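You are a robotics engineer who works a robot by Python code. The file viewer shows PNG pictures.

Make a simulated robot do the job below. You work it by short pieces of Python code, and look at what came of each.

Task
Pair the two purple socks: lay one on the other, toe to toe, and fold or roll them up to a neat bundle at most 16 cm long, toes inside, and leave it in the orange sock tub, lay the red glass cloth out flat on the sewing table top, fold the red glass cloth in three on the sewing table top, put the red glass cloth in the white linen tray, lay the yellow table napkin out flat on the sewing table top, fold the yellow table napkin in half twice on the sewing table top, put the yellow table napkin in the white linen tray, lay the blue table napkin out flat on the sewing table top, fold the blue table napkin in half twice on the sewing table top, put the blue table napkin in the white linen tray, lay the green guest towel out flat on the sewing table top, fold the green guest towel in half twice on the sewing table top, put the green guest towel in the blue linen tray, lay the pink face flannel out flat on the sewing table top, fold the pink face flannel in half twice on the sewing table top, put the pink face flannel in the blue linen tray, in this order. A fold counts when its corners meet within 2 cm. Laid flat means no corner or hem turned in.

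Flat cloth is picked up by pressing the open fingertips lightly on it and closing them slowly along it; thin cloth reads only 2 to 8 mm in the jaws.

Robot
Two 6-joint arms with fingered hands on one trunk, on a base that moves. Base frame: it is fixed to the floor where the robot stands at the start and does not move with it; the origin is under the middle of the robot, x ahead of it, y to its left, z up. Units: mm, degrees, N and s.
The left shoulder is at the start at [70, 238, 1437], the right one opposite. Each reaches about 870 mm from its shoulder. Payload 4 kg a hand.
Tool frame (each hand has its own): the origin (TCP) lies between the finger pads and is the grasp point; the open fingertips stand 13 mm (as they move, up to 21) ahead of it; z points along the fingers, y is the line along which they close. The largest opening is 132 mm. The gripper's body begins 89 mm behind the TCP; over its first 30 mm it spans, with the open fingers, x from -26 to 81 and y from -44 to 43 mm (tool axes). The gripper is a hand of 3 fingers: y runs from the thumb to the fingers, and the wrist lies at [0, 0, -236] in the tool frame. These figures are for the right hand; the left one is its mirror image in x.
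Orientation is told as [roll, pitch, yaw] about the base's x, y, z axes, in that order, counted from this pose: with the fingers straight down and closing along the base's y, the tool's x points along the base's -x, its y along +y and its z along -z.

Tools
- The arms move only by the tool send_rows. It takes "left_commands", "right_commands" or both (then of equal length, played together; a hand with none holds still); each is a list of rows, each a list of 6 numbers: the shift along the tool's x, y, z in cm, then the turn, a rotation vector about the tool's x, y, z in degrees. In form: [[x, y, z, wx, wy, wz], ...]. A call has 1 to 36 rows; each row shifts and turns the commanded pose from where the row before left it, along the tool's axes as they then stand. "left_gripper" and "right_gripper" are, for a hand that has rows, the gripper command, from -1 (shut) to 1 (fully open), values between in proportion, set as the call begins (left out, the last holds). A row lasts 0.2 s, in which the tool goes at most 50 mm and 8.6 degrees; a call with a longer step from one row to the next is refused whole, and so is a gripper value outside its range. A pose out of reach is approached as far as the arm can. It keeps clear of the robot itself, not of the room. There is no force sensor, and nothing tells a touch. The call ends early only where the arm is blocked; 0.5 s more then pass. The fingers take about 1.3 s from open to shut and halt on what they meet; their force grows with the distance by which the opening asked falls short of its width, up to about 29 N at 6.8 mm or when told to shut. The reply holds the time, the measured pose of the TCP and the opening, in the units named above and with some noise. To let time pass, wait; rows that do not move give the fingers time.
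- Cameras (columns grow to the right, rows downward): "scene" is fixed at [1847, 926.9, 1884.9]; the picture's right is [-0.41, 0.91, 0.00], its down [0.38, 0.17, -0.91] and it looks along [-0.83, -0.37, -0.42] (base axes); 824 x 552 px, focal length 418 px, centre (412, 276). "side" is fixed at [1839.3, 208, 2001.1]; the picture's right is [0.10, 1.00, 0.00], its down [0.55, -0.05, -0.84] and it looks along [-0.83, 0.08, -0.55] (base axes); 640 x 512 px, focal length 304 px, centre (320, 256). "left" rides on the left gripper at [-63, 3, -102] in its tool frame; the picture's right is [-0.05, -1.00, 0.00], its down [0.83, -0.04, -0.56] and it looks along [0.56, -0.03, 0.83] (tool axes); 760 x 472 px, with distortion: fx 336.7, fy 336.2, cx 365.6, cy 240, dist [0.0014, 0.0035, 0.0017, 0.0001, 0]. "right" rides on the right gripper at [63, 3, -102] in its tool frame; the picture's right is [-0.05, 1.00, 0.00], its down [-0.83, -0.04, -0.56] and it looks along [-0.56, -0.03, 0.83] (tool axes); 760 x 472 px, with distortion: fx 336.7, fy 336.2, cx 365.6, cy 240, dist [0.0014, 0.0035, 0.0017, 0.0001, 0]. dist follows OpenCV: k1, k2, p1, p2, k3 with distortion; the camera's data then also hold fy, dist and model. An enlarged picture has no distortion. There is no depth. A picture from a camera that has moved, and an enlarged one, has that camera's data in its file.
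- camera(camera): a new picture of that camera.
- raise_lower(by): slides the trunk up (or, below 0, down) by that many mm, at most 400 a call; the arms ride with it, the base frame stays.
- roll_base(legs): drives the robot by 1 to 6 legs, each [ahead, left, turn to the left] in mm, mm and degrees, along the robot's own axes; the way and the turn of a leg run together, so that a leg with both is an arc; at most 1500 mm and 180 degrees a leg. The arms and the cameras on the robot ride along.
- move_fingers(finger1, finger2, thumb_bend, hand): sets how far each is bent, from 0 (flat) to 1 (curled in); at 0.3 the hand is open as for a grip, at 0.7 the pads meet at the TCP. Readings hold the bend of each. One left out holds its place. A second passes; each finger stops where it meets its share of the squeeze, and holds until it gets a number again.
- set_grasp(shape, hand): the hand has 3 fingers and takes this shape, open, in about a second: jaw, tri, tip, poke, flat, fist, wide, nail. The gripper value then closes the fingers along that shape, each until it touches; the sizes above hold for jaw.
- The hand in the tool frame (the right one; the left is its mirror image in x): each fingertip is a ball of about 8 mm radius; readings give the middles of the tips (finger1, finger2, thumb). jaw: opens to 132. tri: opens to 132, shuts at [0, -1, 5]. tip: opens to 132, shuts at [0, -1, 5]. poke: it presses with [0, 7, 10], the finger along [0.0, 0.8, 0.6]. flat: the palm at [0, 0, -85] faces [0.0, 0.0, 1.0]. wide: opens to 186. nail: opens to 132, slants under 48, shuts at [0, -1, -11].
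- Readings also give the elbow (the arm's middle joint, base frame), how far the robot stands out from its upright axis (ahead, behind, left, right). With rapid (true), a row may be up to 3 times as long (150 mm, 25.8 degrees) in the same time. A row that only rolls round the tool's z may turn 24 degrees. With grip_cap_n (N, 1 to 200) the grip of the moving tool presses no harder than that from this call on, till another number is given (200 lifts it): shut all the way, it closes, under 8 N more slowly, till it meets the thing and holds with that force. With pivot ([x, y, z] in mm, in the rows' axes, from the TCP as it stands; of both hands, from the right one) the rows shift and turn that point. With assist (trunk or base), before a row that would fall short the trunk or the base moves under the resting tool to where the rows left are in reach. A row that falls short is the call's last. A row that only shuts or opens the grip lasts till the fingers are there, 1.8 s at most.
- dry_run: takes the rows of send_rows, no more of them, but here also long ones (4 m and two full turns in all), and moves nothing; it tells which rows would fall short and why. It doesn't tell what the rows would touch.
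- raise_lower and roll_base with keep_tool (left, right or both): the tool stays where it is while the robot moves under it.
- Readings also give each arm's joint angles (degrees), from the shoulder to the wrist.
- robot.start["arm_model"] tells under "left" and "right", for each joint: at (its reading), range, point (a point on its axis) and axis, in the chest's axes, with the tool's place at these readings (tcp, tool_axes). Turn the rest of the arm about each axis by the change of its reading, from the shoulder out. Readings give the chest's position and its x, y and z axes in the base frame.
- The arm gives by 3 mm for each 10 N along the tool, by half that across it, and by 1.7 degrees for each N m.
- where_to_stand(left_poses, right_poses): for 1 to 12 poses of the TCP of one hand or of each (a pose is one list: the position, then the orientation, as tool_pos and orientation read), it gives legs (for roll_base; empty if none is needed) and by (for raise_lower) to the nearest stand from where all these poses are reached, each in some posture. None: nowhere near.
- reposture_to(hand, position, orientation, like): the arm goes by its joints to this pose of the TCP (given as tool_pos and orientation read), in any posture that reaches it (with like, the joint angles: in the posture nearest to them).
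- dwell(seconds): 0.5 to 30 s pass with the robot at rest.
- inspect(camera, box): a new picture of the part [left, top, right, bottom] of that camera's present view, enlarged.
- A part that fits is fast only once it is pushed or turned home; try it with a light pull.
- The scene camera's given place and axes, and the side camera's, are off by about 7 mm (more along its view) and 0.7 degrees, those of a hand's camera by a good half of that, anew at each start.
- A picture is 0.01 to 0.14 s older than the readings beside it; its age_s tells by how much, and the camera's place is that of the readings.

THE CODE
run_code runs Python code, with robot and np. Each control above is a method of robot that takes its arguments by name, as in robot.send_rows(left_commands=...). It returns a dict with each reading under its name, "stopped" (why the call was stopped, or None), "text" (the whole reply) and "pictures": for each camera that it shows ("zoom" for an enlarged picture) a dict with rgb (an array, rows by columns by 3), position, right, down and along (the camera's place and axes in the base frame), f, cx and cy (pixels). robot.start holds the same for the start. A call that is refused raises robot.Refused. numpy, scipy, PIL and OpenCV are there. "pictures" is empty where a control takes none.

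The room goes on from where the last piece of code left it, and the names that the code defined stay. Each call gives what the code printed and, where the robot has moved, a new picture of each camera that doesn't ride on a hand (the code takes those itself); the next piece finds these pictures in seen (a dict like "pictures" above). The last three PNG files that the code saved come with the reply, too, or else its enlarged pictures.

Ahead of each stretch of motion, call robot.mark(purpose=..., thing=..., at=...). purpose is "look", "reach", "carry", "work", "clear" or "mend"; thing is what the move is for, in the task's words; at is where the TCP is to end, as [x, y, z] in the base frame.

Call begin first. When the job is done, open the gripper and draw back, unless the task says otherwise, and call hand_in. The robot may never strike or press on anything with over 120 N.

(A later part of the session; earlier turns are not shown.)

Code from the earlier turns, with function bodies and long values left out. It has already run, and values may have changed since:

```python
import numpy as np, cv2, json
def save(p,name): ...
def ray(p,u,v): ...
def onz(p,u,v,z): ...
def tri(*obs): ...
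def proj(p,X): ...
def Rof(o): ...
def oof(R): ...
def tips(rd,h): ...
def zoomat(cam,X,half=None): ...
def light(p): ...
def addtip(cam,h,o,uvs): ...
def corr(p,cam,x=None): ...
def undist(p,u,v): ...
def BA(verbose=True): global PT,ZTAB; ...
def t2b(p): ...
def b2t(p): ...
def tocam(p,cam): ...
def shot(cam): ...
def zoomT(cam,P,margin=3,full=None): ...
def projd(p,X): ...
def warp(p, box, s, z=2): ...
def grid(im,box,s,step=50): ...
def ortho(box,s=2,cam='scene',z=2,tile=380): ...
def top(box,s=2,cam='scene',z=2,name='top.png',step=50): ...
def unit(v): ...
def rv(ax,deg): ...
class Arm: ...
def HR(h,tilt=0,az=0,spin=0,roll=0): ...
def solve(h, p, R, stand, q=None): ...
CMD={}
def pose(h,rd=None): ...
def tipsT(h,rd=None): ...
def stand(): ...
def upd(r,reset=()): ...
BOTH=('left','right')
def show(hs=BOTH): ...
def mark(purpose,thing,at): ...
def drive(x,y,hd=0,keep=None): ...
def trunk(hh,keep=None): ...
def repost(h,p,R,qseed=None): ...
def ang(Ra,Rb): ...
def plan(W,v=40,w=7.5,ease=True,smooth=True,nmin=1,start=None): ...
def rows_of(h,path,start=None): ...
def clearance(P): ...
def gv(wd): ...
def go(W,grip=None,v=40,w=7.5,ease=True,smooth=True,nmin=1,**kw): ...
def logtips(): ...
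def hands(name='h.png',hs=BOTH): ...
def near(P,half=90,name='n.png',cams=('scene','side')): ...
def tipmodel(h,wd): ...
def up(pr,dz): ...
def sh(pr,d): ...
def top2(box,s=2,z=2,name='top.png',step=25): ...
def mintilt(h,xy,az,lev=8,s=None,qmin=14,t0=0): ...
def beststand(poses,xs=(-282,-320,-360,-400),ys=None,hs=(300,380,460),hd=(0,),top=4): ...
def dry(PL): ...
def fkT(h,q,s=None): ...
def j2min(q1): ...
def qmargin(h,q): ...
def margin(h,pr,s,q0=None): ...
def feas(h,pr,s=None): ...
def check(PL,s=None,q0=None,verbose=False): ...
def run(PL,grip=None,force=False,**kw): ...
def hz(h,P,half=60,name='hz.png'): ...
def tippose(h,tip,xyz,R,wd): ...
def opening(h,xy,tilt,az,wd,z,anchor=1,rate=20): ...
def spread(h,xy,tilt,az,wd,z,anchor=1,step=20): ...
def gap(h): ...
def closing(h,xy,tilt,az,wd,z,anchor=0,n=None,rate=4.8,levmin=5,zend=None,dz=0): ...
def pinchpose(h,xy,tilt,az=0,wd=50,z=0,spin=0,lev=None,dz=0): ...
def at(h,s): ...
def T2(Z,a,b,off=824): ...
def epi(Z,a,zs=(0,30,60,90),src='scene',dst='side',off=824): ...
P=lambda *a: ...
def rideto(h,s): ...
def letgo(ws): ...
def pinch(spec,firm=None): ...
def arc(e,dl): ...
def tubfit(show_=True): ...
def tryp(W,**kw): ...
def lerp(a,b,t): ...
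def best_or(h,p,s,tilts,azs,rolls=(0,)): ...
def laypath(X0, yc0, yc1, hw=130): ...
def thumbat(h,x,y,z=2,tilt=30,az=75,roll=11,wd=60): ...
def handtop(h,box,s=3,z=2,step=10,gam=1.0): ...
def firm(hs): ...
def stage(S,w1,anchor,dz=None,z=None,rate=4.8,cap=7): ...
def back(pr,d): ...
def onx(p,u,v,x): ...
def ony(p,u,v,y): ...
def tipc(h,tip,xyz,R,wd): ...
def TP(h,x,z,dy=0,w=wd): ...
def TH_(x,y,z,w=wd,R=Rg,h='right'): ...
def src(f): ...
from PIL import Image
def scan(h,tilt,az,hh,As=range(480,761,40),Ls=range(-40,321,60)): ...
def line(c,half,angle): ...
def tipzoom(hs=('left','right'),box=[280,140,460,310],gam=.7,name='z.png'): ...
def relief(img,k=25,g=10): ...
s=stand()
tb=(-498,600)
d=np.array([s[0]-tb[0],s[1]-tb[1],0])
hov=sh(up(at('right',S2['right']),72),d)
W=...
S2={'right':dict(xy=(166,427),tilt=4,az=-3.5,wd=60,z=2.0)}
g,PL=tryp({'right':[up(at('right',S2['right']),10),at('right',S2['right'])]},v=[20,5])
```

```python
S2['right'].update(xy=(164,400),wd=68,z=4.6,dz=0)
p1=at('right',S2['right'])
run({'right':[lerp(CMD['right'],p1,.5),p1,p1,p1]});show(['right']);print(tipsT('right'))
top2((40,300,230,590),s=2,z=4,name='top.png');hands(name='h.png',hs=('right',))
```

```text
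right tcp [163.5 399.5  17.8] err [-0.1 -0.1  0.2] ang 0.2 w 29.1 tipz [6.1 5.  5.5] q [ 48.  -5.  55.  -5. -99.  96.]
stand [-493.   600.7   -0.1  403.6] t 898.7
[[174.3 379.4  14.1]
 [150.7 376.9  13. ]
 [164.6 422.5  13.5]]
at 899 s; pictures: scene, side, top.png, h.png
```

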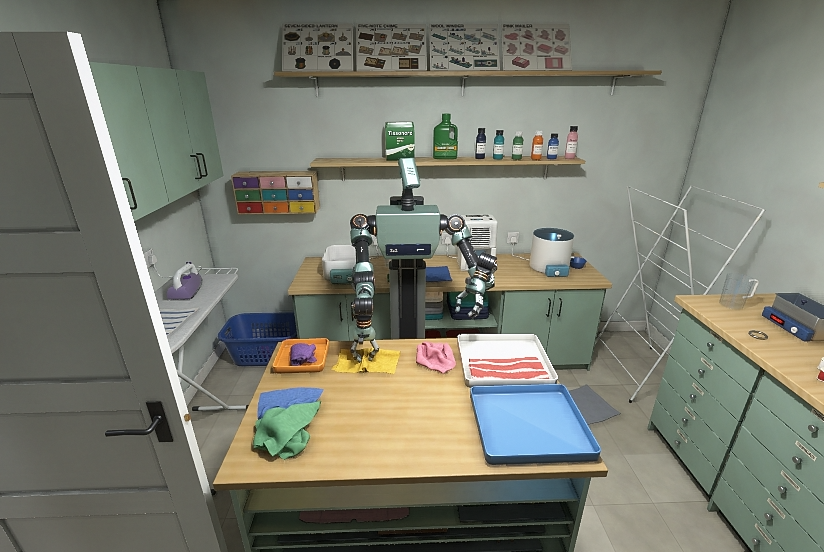

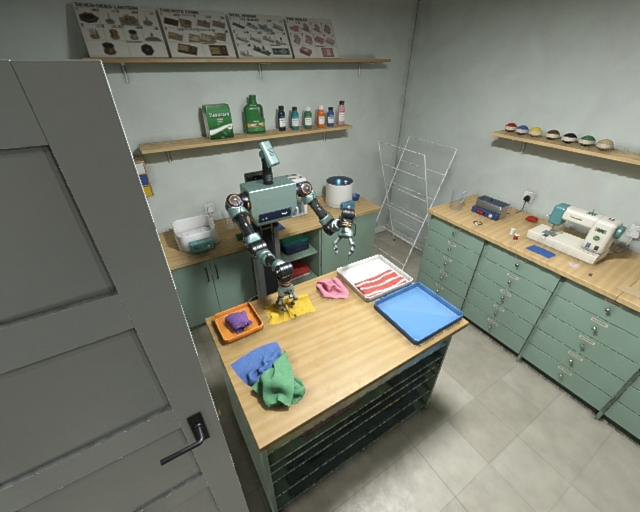

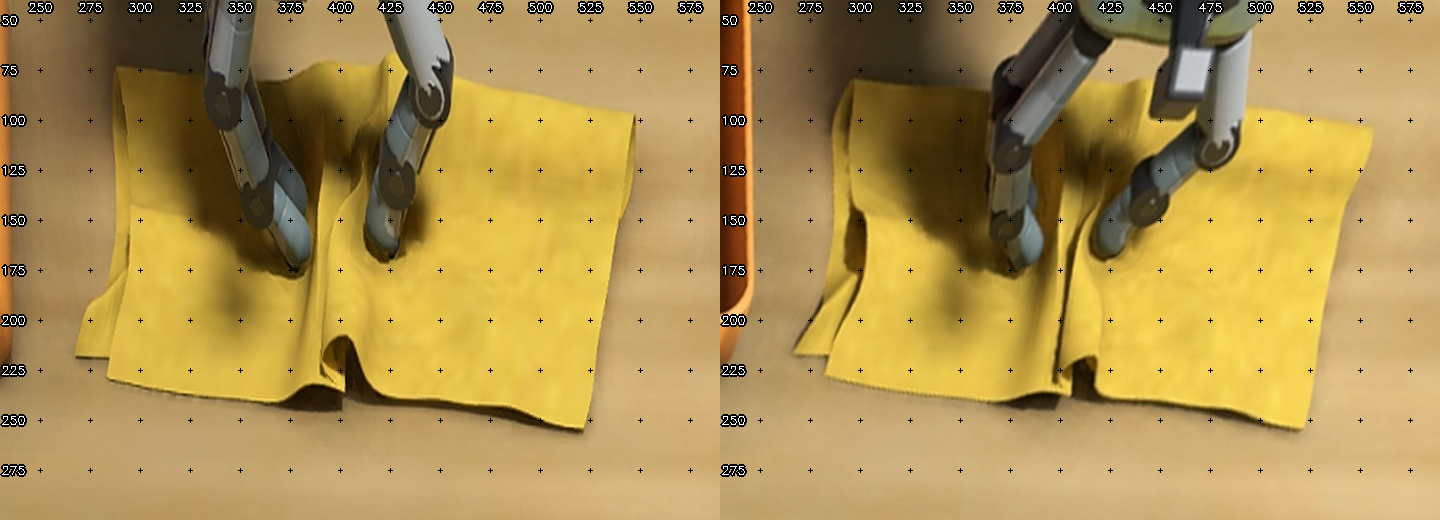

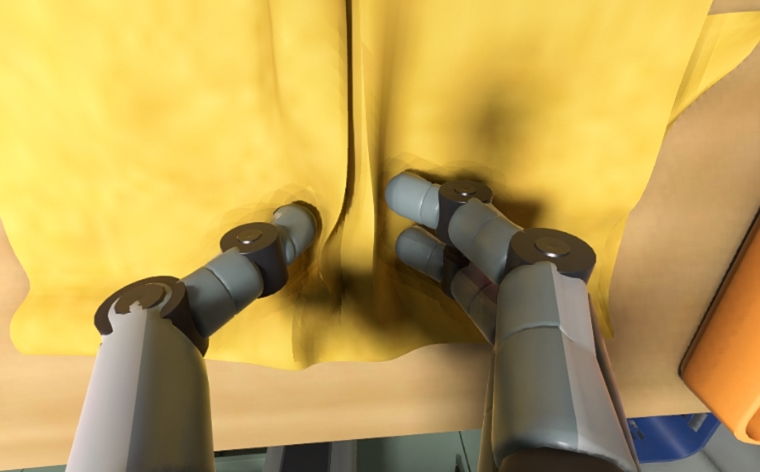

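```python
S2['right'].update(xy=(164,400),wd=29,z=4.4,dz=0)
stage(S2,90,0,dz=0,z=4.0,rate=18,cap=200)
show(['right']);print(tipsT('right'))
top2((40,300,230,590),s=2,z=4,name='top.png');hands(name='h.png',hs=('right',))
```

```text
right tcp [163.3 399.4  17.6] err [-0.4 -0.2  0.6] ang 0.3 w 89.7 tipz [6.8 3.8 4.8] q [ 48.  -5.  55.  -4. -99.  96.]
stand [-492.9  600.6   -0.1  403.6] t 900.1
[[172.5 346.6  14.8]
 [148.5 347.5  11.8]
 [166.7 453.6  12.8]]
at 900 s; pictures: scene, side, top.png, h.png
```

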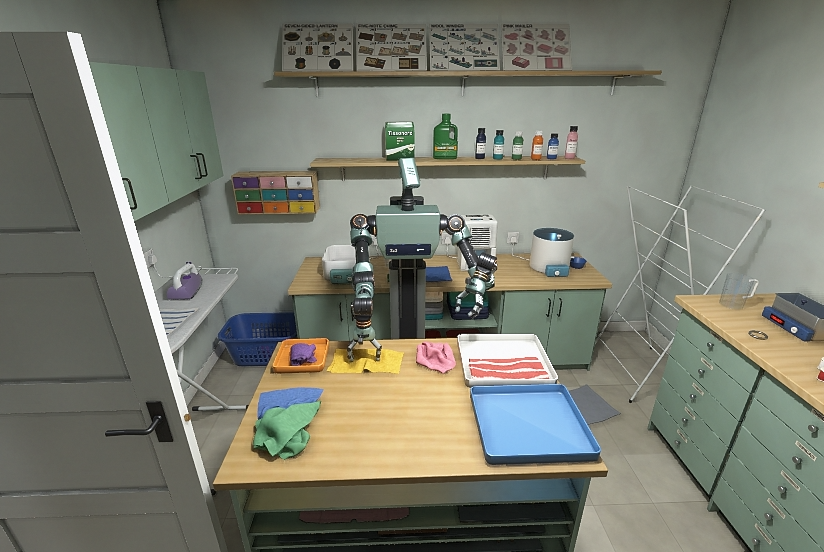

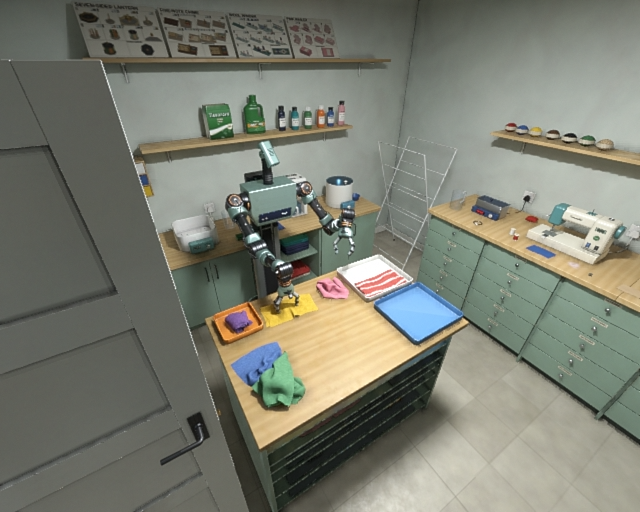

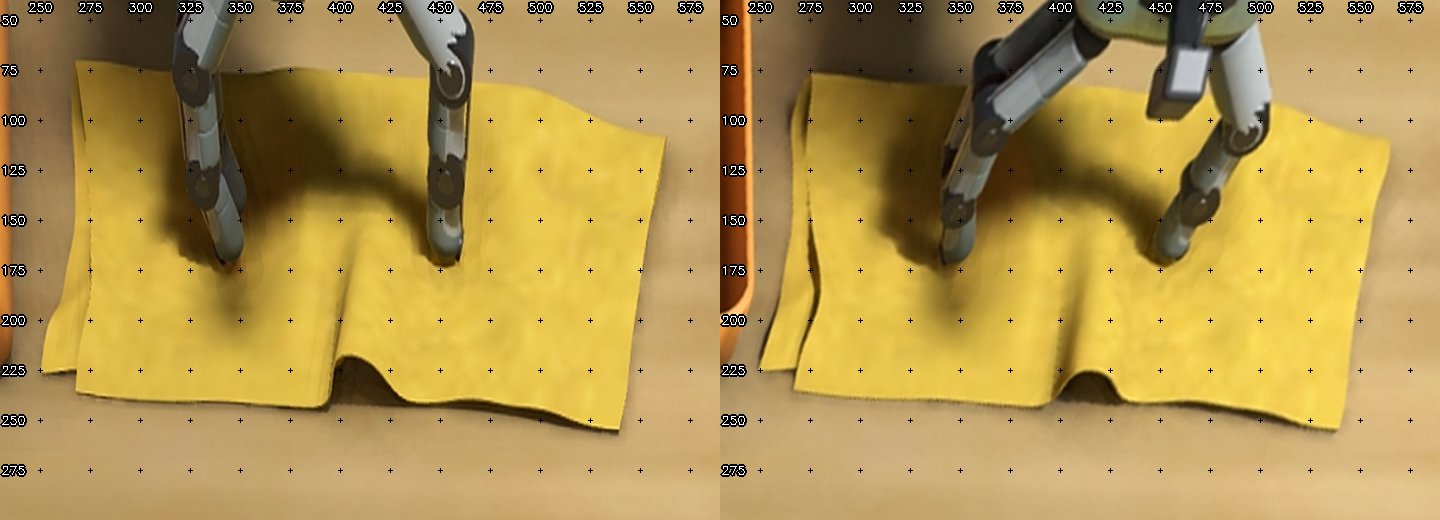

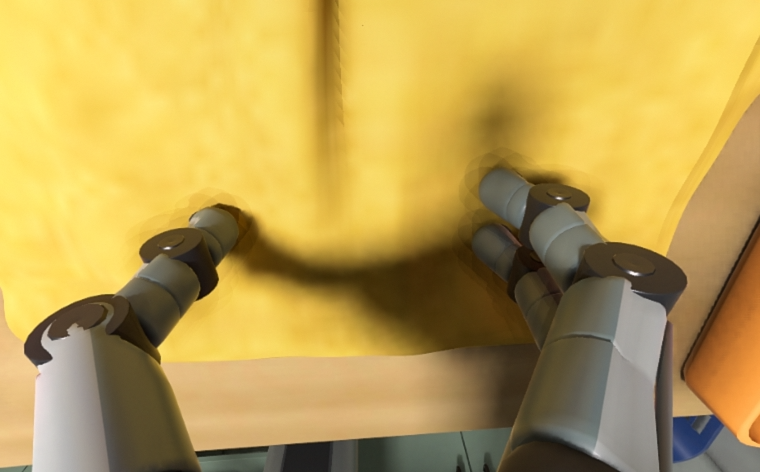

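```python
S2['right'].update(z=2.2)
p0=at('right',S2['right'])
S2['right'].update(xy=(163,446))
g,PL=tryp({'right':[p0,at('right',S2['right'])]},v=[3,10]);run(PL)
g,PL=tryp({'right':[up(at('right',S2['right']),14),up(at('right',dict(xy=(200,375),tilt=5,az=-12,wd=50,z=2)),40)]},v=[8,22]);run(PL,grip=None)
show(['right'])
top2((40,300,270,630),s=2,z=4,name='top.png');b=handtop('right',(120,280,260,440),s=4.5,z=4,gam=.9);Image.fromarray(b).save('h.png')
```

```text
right tcp [199.9 375.2  54.2] err [ 0.4  0.5 -0.9] ang 0.7 w 88.9 tipz [44.2 41.1 40.7] q [ 60.  -2.  40.  -4. -96. 103.]
stand [-493.3  599.7   -0.1  402. ] t 903.6
at 904 s; pictures: scene, side, top.png, h.png
```

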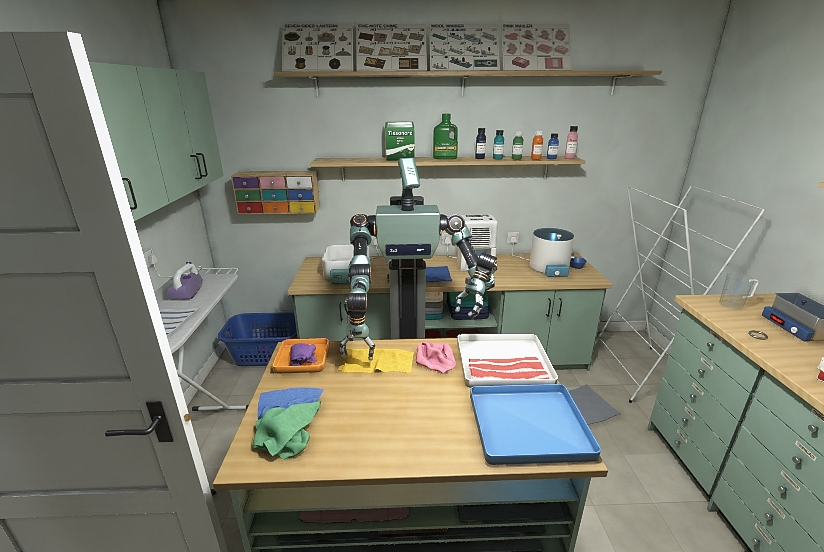

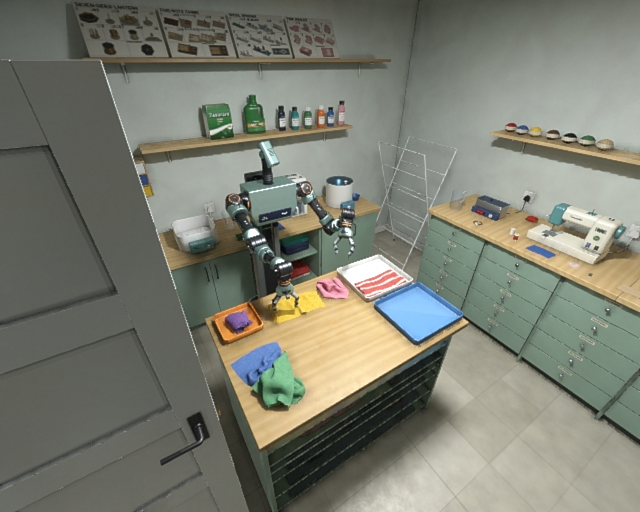

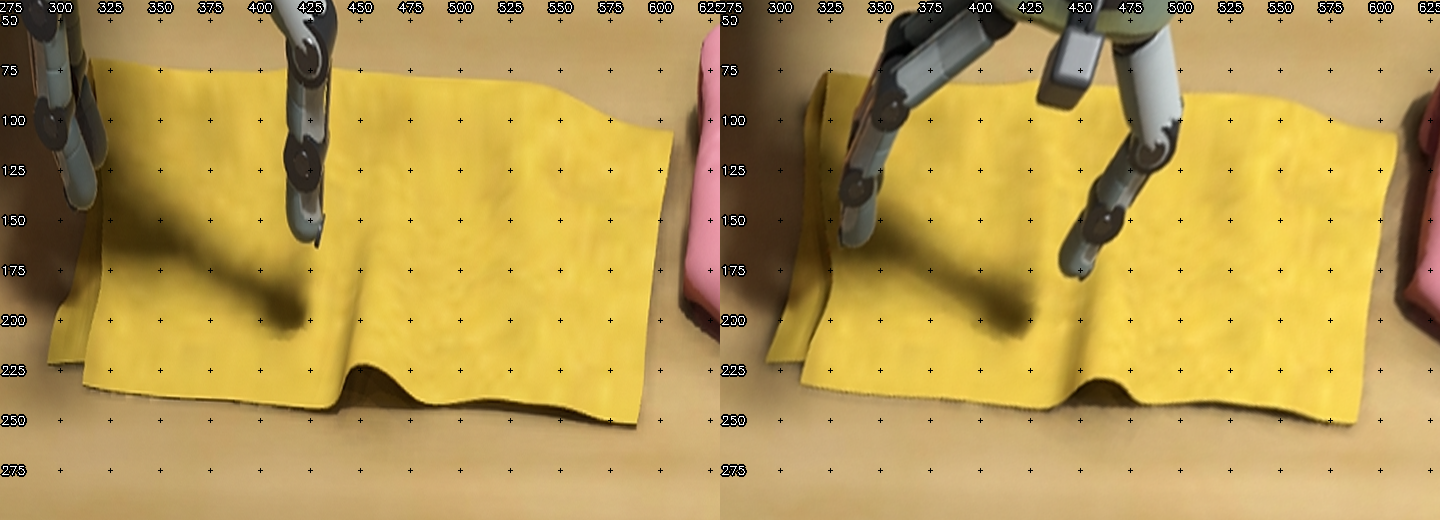

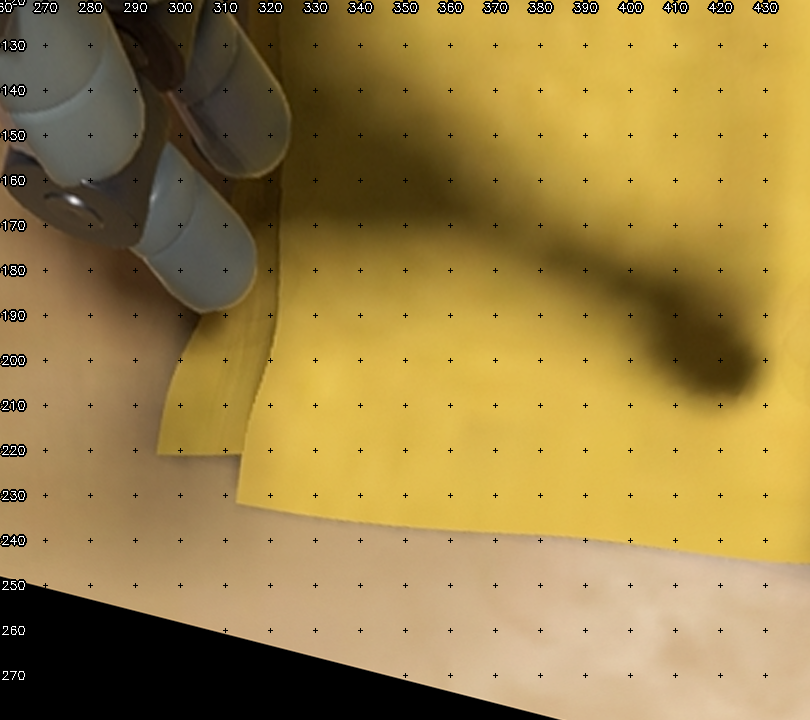

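```python
S3={'right':dict(xy=(223.5,323.5),tilt=7,az=-24,wd=42,z=1.2)}
for t in (5,7,10): print(t,margin('right',at('right',{**S3['right'],'tilt':t}),stand()))
g,PL=tryp({'right':[up(at('right',S3['right']),22),up(at('right',S3['right']),9),at('right',S3['right'])]},v=[14,10,5])
if g:
    run(PL,grip={'right':42},grip_cap_n=200);show(['right']);print(tipsT('right'))
    b0=handtop('right',(150,280,270,420),s=4.5,z=4,gam=.9)
    stage(S3,23,-1);show(['right']);print(tipsT('right'))
    top2((40,300,270,630),s=2,z=4,name='top.png');b=handtop('right',(150,280,270,420),s=4.5,z=4,gam=.9);Image.fromarray(np.hstack([b0,b])).save('h.png')
```

```text
5 -1.0316967888426873
7 -12.191518123504
10 5.750877506256521
right rows 9 ikerr 8.8 clear 196 maxdq 19 min|q5| 71 margins [ 92.  18.  -8. 159.  21.  58.] q [ 66.   1.  21.  -4. -80. 113.]
right hand would fall short: row 6, 8 (row 6: the arm is stretched; short by 11.0 mm and 1.0 degrees; the last pose is in reach with the trunk moved by -50.0 mm; with assist the robot looks for a place from which the rows are in reach)
right fingertips at the
at 904 s; pictures: scene, side
```

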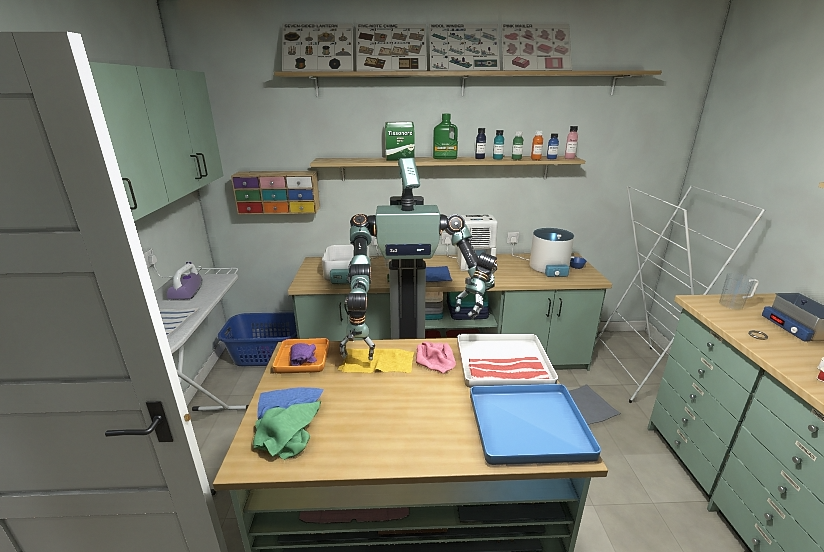

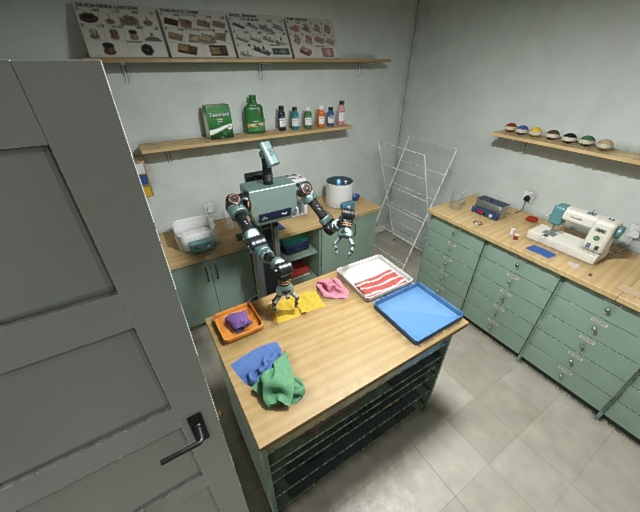

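```python
S3={'right':dict(xy=(225.5,323),tilt=16,az=-24,wd=42,z=1.2)}
print(margin('right',at('right',S3['right']),stand()))
g,PL=tryp({'right':[up(at('right',S3['right']),22),up(at('right',S3['right']),9),at('right',S3['right'])]},v=[14,10,5])
if g:
    run(PL,grip={'right':42},grip_cap_n=200);show(['right']);print(tipsT('right'))
    b0=handtop('right',(150,280,270,420),s=4.5,z=4,gam=.9)
    stage(S3,23,-1);show(['right']);print(tipsT('right'))
    top2((40,300,270,630),s=2,z=4,name='top.png');b=handtop('right',(150,280,270,420),s=4.5,z=4,gam=.9);Image.fromarray(np.hstack([b0,b])).save('h.png')
```

```text
17.050589332871038
right tcp [225.4 323.6  17.5] err [1.1 0.2 2.2] ang 0.6 w 41.4 tipz [10.1  4.1  5.3] q [ 55.  -0.  41. -10. -82. 114.]
stand [-495.4  601.2   -0.1  402.6] t 905.8
[[226.3 293.1  18.1]
 [204.9 300.7  12.1]
 [237.1 349.2  13.3]]
right tcp [221.7 313.9  15.1] err [ 1.3 -0.9 -0.2] ang 0.3 w 22.3 tipz [9.1 2.3 3. ] q [ 55.  -0.  41. -12. -83. 113.]
stand [-494.1  600.6   -0.2  402.9] t 907.3
[[228.3 295.7  17.1]
 [205.4 304.3  10.3]
 [227.6 327.5  11. ]]
at 907 s; pictures: scene, side, top.png, h.png
```

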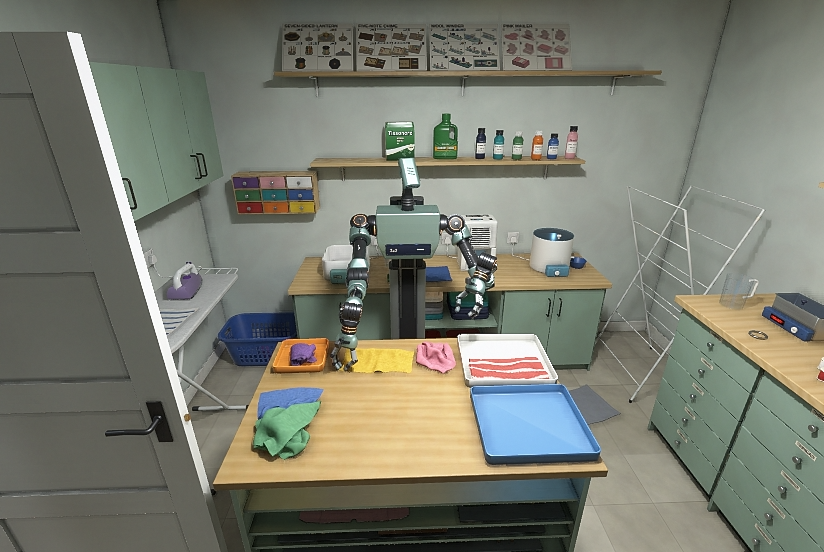

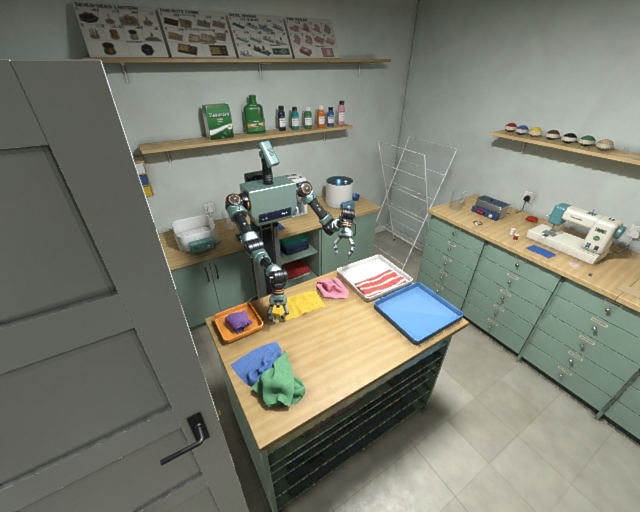

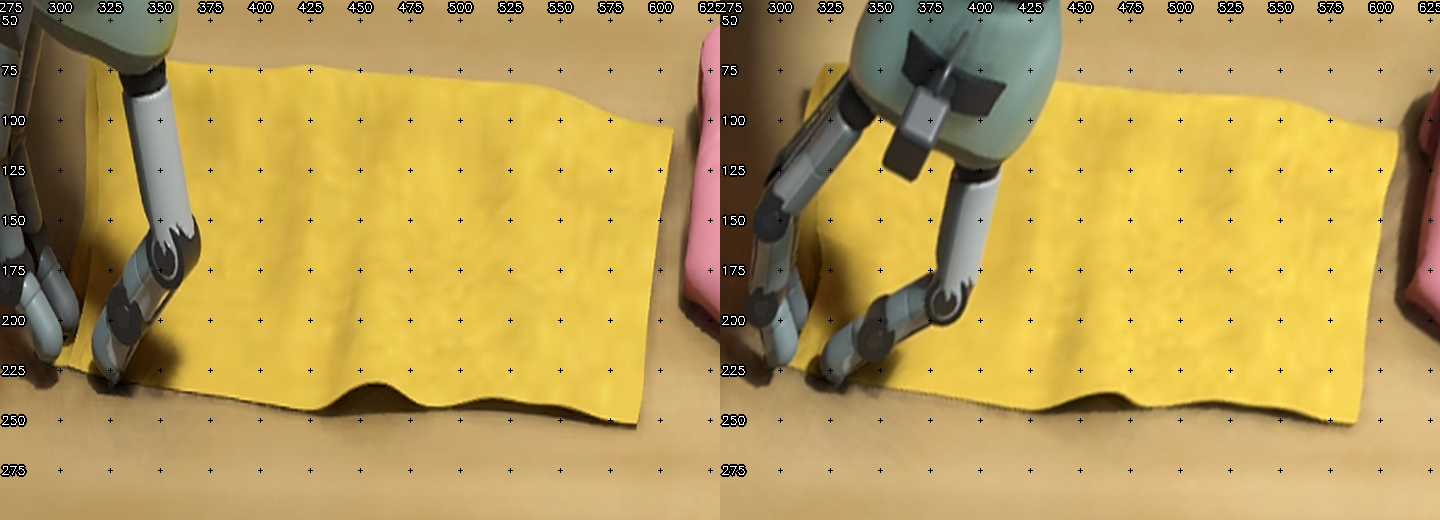

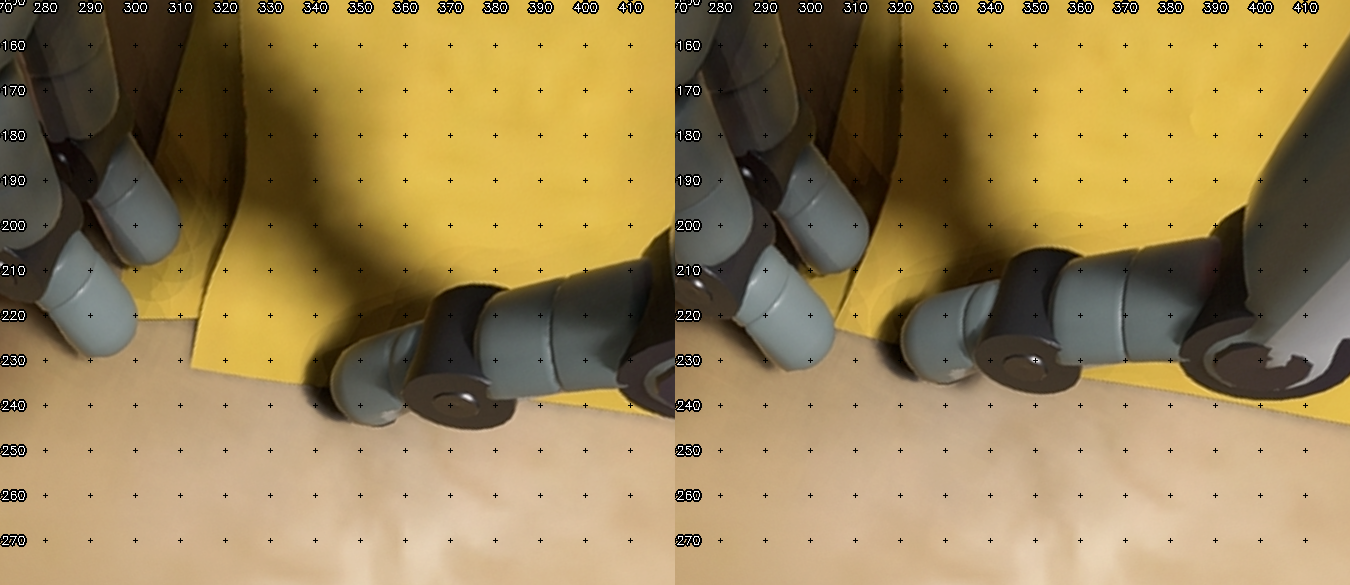

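```python
mark('reach','yellow table napkin',(165,457,50))
S2={'right':dict(xy=(165,457),tilt=4,az=-5,wd=60,z=1.5)}
g,PL=tryp({'right':[up(at('right',S3['right']),14),up(at('right',dict(xy=(200,370),tilt=10,az=-15,wd=50,z=2)),50),up(at('right',S2['right']),62)]},v=[8,22,22])
run({'right':PL['right'][:2]});run({'right':PL['right'][2:]},grip={'right':60},grip_cap_n=200)
show(['right'])
top2((40,300,270,630),s=2,z=4,name='top.png');b=handtop('right',(60,270,280,630),s=3.5,z=4,gam=.9);Image.fromarray(b).save('h.png')
```

```text
right tcp [165.4 457.5  76.1] err [ 0.8  0.8 -0.4] ang 0.1 w 59.2 tipz [63.7 63.2 63.6] q [  53.  -12.   56.  -10. -106.  101.]
stand [-494.8  599.9   -0.1  402.3] t 910.4
at 910 s; pictures: scene, side, top.png, h.png
```

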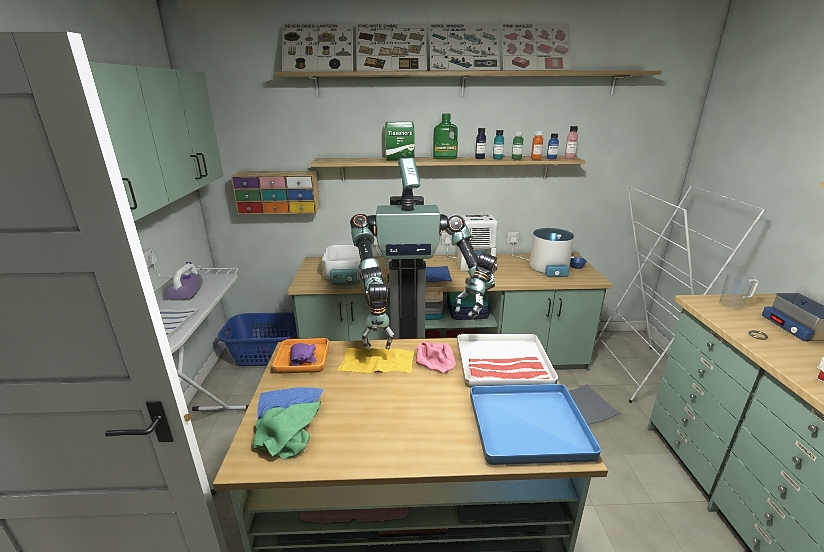

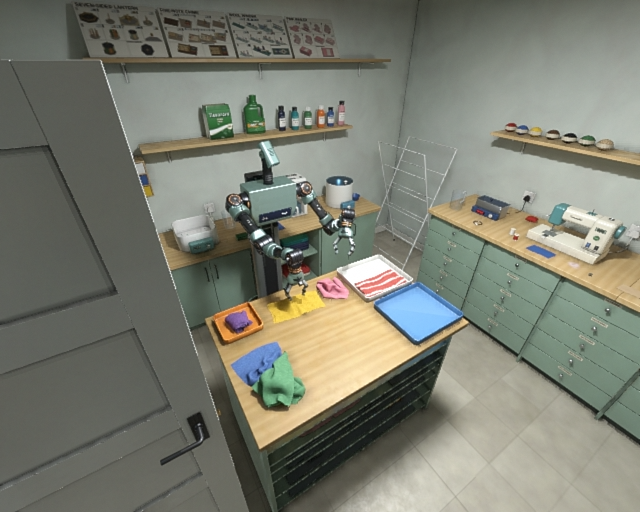

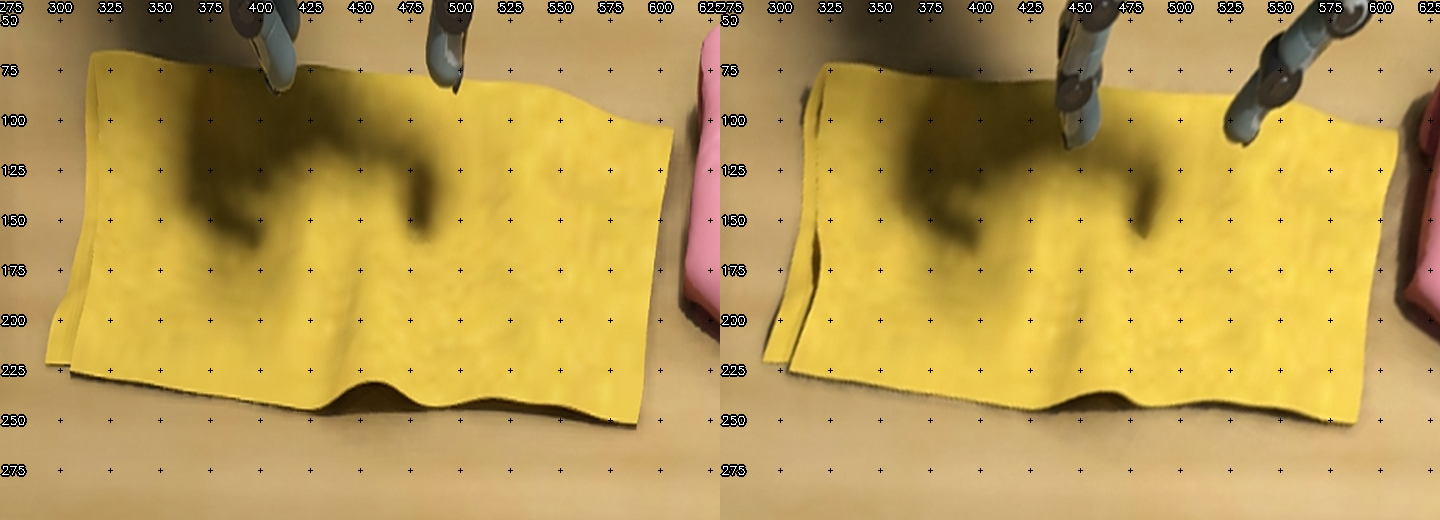

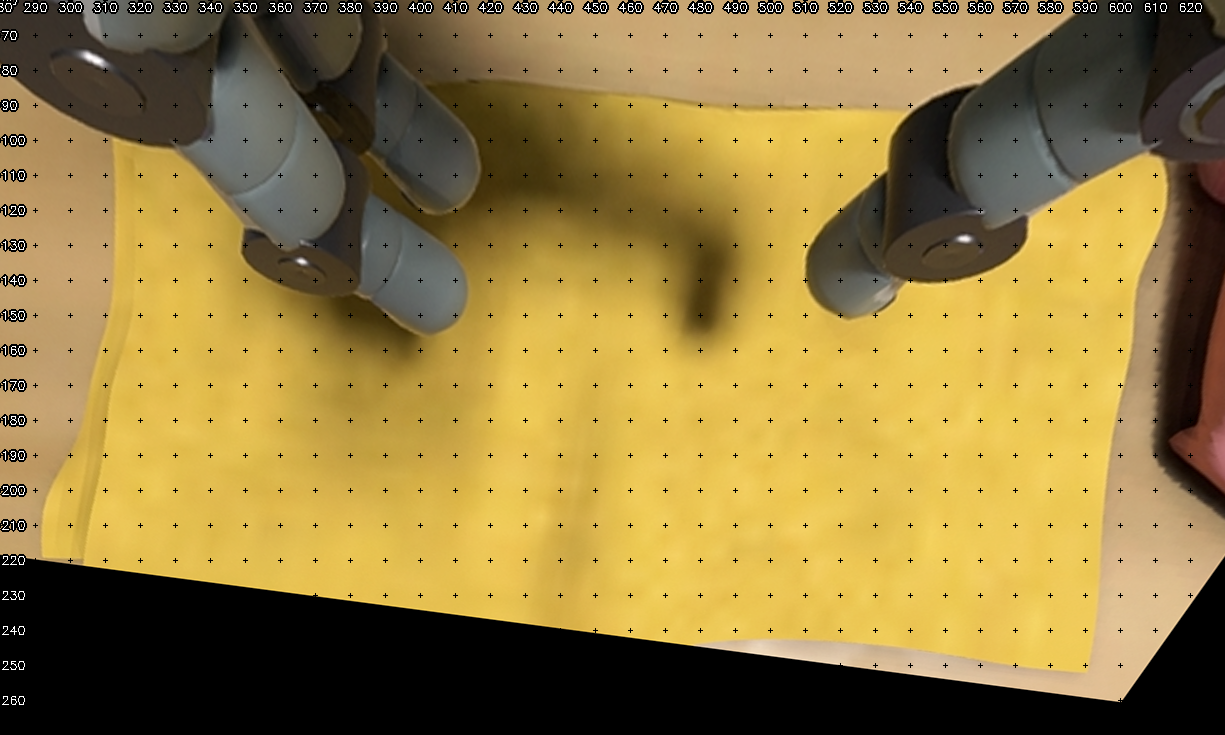

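```python
mark('work','yellow table napkin',(112,432,12))
sp=lambda x,y,az,z=1.5,wd=112: at('right',dict(xy=(x,y),tilt=4,az=az,wd=wd,z=z))
print(np.round(tipmodel('right',112),1))
g,PL=tryp({'right':[up(sp(165,457,-6),30),up(sp(165,457,-6),9),sp(165,457,-6)]},v=[12,12,5])
if g:
    run(PL,grip={'right':112},grip_cap_n=200);show(['right']);print(tipsT('right'))
    W={'right':[sp(165,446,4),sp(164,436,20),sp(160,432,44)]}
    g,PL=tryp(W,v=10,w=5)
    if g:
        run(PL);show(['right']);top2((-20,340,250,610),s=2,z=4,name='top.png')
```

```text
[[ 12.   64.    5.1]
 [-12.   64.    5.1]
 [  0.  -65.    4.1]]
right tcp [164.3 457.6  15.6] err [-0.4  1.   1.1] ang 0.3 w 110.4 tipz [4.1 1.8 2.9] q [ 50. -11.  50.  -9. -96. 103.]
stand [-494.4  602.3   -0.1  403. ] t 912.5
[[169.8 393.3  12.1]
 [146.4 395.4   9.8]
 [171.4 522.3  10.9]]
right tcp [159.3 433.3  15.5] err [-0.8  1.8  1. ] ang 0.5 w 112.0 tipz [3.8 1.7 1.8] q [ 48.  -7.  54.  -2. -99.  50.]
stand [-494.2  602.2   -0.1  402.9] t 915.4
at 915 s; pictures: scene, side, top.png
```

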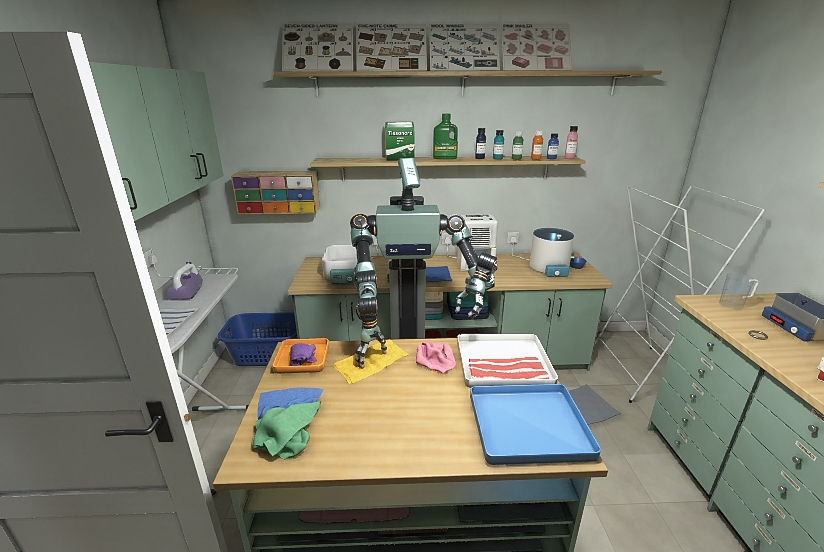

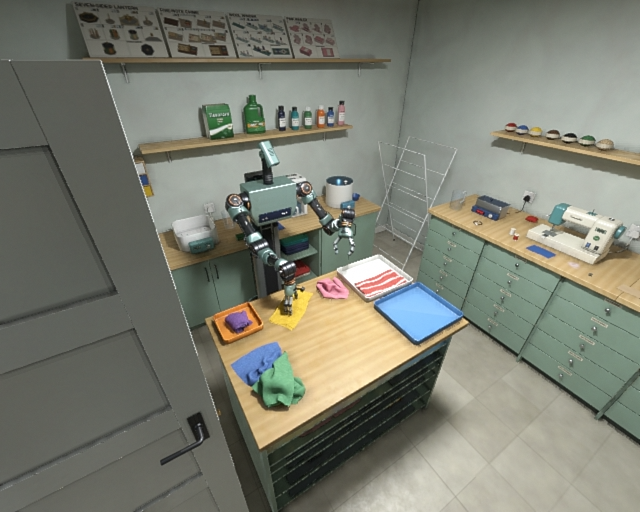

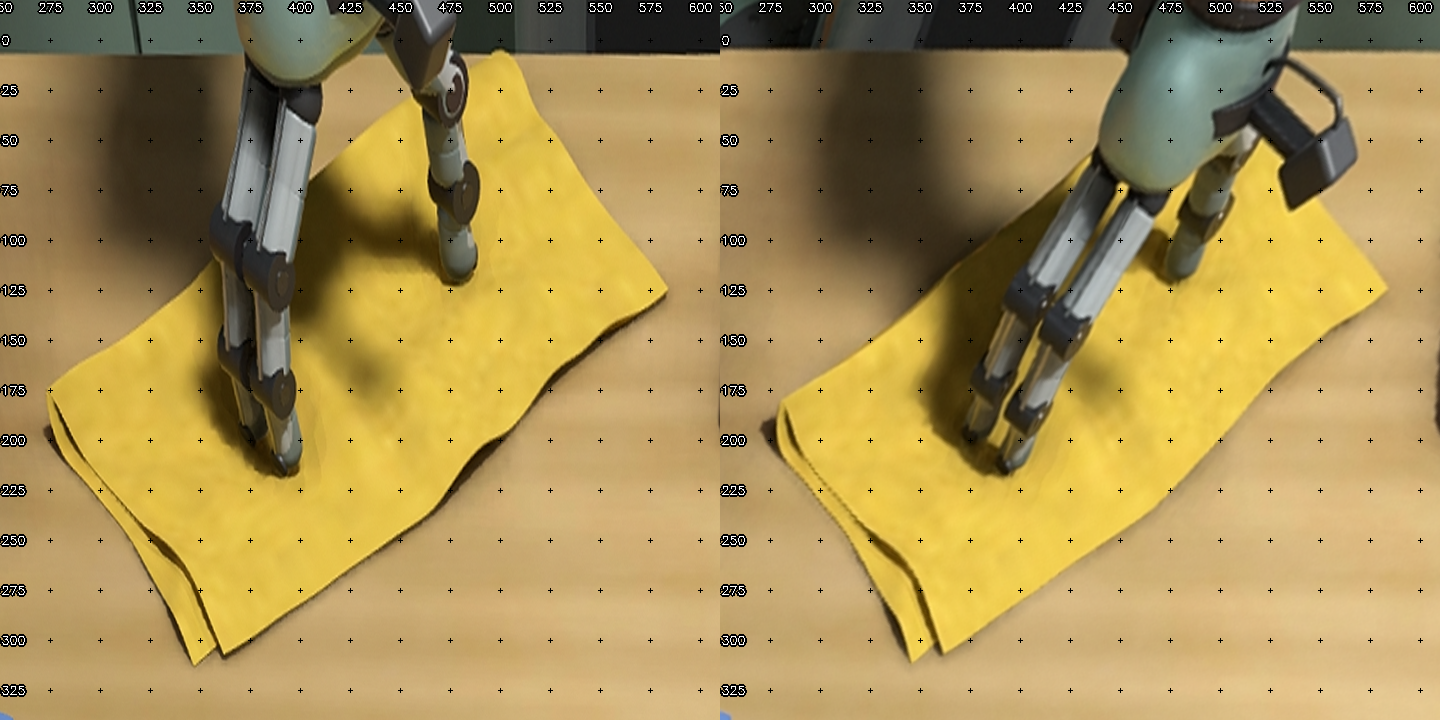

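```python
W={'right':[sp(150,432,70),sp(132,432,94),sp(120,432,96)]}
g,PL=tryp(W,v=10,w=5)
if g:
    run(PL);show(['right']);top2((-60,300,280,590),s=2,z=4,name='top.png');hands(name='h.png',hs=('right',))
```

```text
right tcp [119.2 433.3  15.8] err [-1.2  1.6  1.3] ang 0.4 w 111.8 tipz [4.6 2.4 2.5] q [  42.   -6.   66.   -0. -107.   -2.]
stand [-494.2  602.4   -0.1  403. ] t 918.6
at 919 s; pictures: scene, side, top.png, h.png
```

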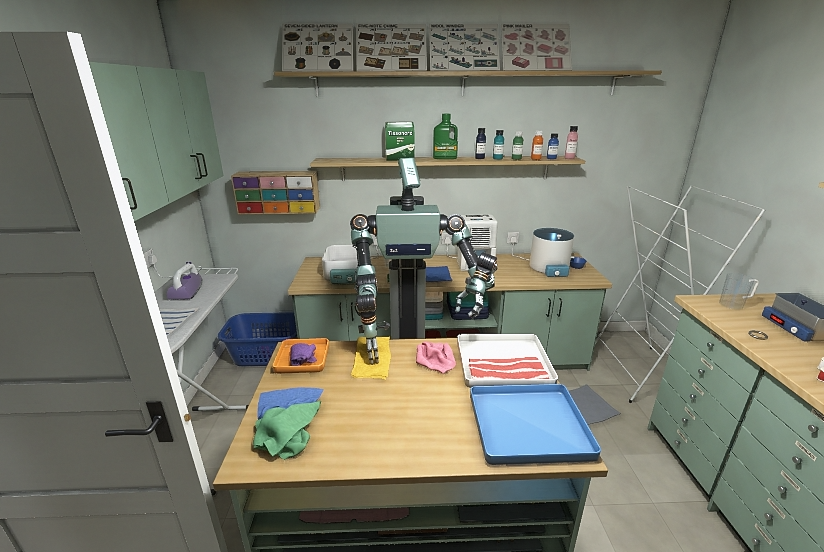

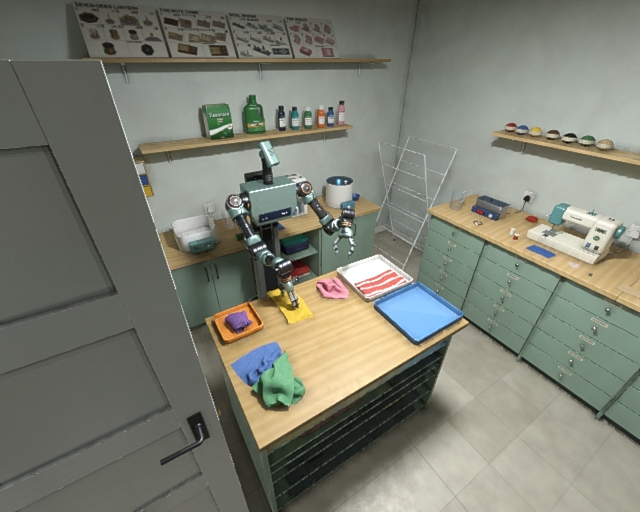

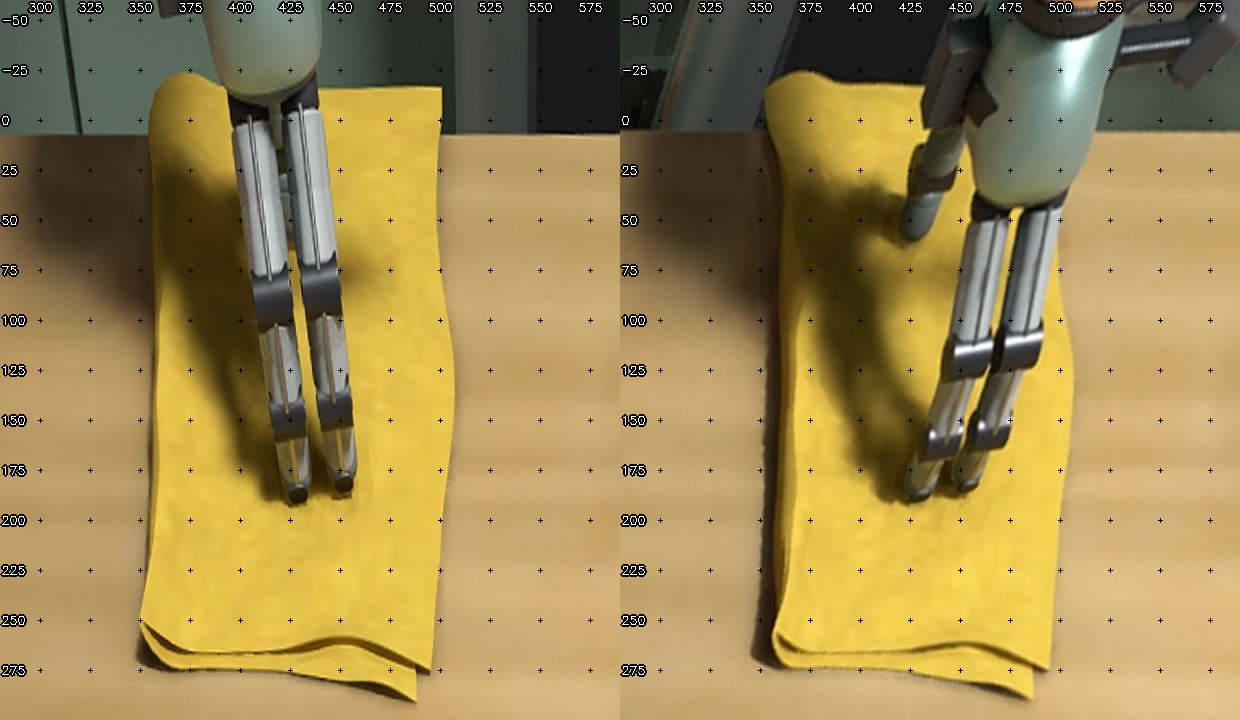

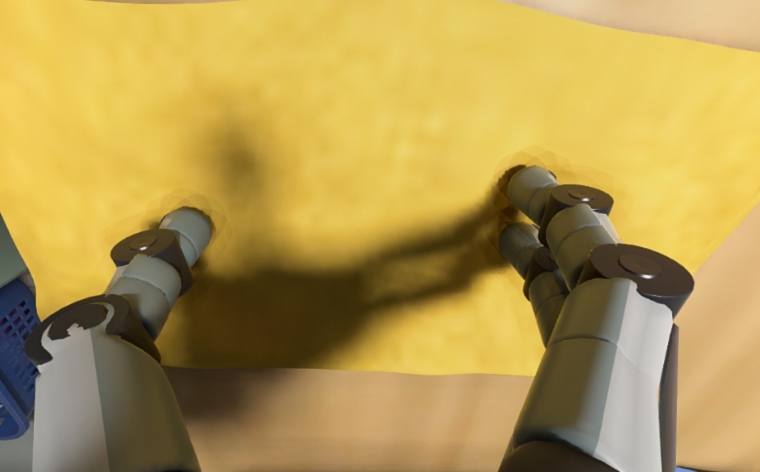

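```python
g,PL=tryp({'right':[sp(100,432,96)]},v=8,w=5)
if g: run(PL)
mark('reach','yellow table napkin',(-40,430,0))
s=stand();tb=(-480,430);d=np.array([s[0]-tb[0],s[1]-tb[1],0])
Rh={h:HR(h,58,88,0,62) for h in BOTH}
pre={'left':tipc('left',2,(-62,492,40),HR('left',52,88,0,45),44),'right':tipc('right',2,(-62,368,40),HR('right',52,88,0,45),44)}
print({h:margin(h,pre[h],(tb[0],tb[1],0,402)) for h in BOTH})
W={'right':[up(sp(100,432,96),25),(np.array([70,450,100]),HR('right',25,90,0,12)),(np.array([20,490,100]),HR('right',45,88,0,30))],
   'left':[sh(CMD['left'],np.array([-3,-10,0])),(np.array([50,770,150]),HR('left',44,70,0,15)),(np.array([10,720,125]),HR('left',48,85,0,30))]}
g,PL=tryp(W,v=[10,25,25],w=8)
check(PL,verbose=True)
if g:
    run({h:PL[h][:3] for h in PL});run({h:PL[h][3:] for h in PL},grip={'left':44,'right':44},grip_cap_n=200)
    drive(tb[0],tb[1],0);show()
    top2((-60,300,280,590),s=2,z=4,name='top.png');hands(name='h.png')
```

```text
{'left': np.float64(12.244110438453655), 'right': np.float64(12.184836339409932)}
right rows 11 ikerr 1.6 clear 166 maxdq 9 min|q5| 88 margins [ 75.   8.  29. 111.   0. 160.] q [  9.  10. 115.  53. -88.   6.]
every row is in reach
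left fingertips at the last pose, as now bent (base frame): [[365.0, 388.0, 998.0], [365.0, 407.0, 982.0], [307.0, 364.0, 952.0]]
right fingertips at the last pose, as now bent (base frame): [[488.0, 213.0, 984.0], [502.0, 201.0, 970.0], 
right rows 11 ikerr 1.6 clear 166 maxdq 9 min|q5| 88 margins [ 75.   8.  29. 111.   0. 160.] q [  9.  10. 115.  53. -88.   6.]
left rows 11 ikerr 0.0 clear 214 maxdq 7 min|q5| 86 margins [ 74.  24.  25. 106.  16. 111.] q [  8.  15. 119.  58. -86.  12.]
at 920 s; pictures: scene, side
```

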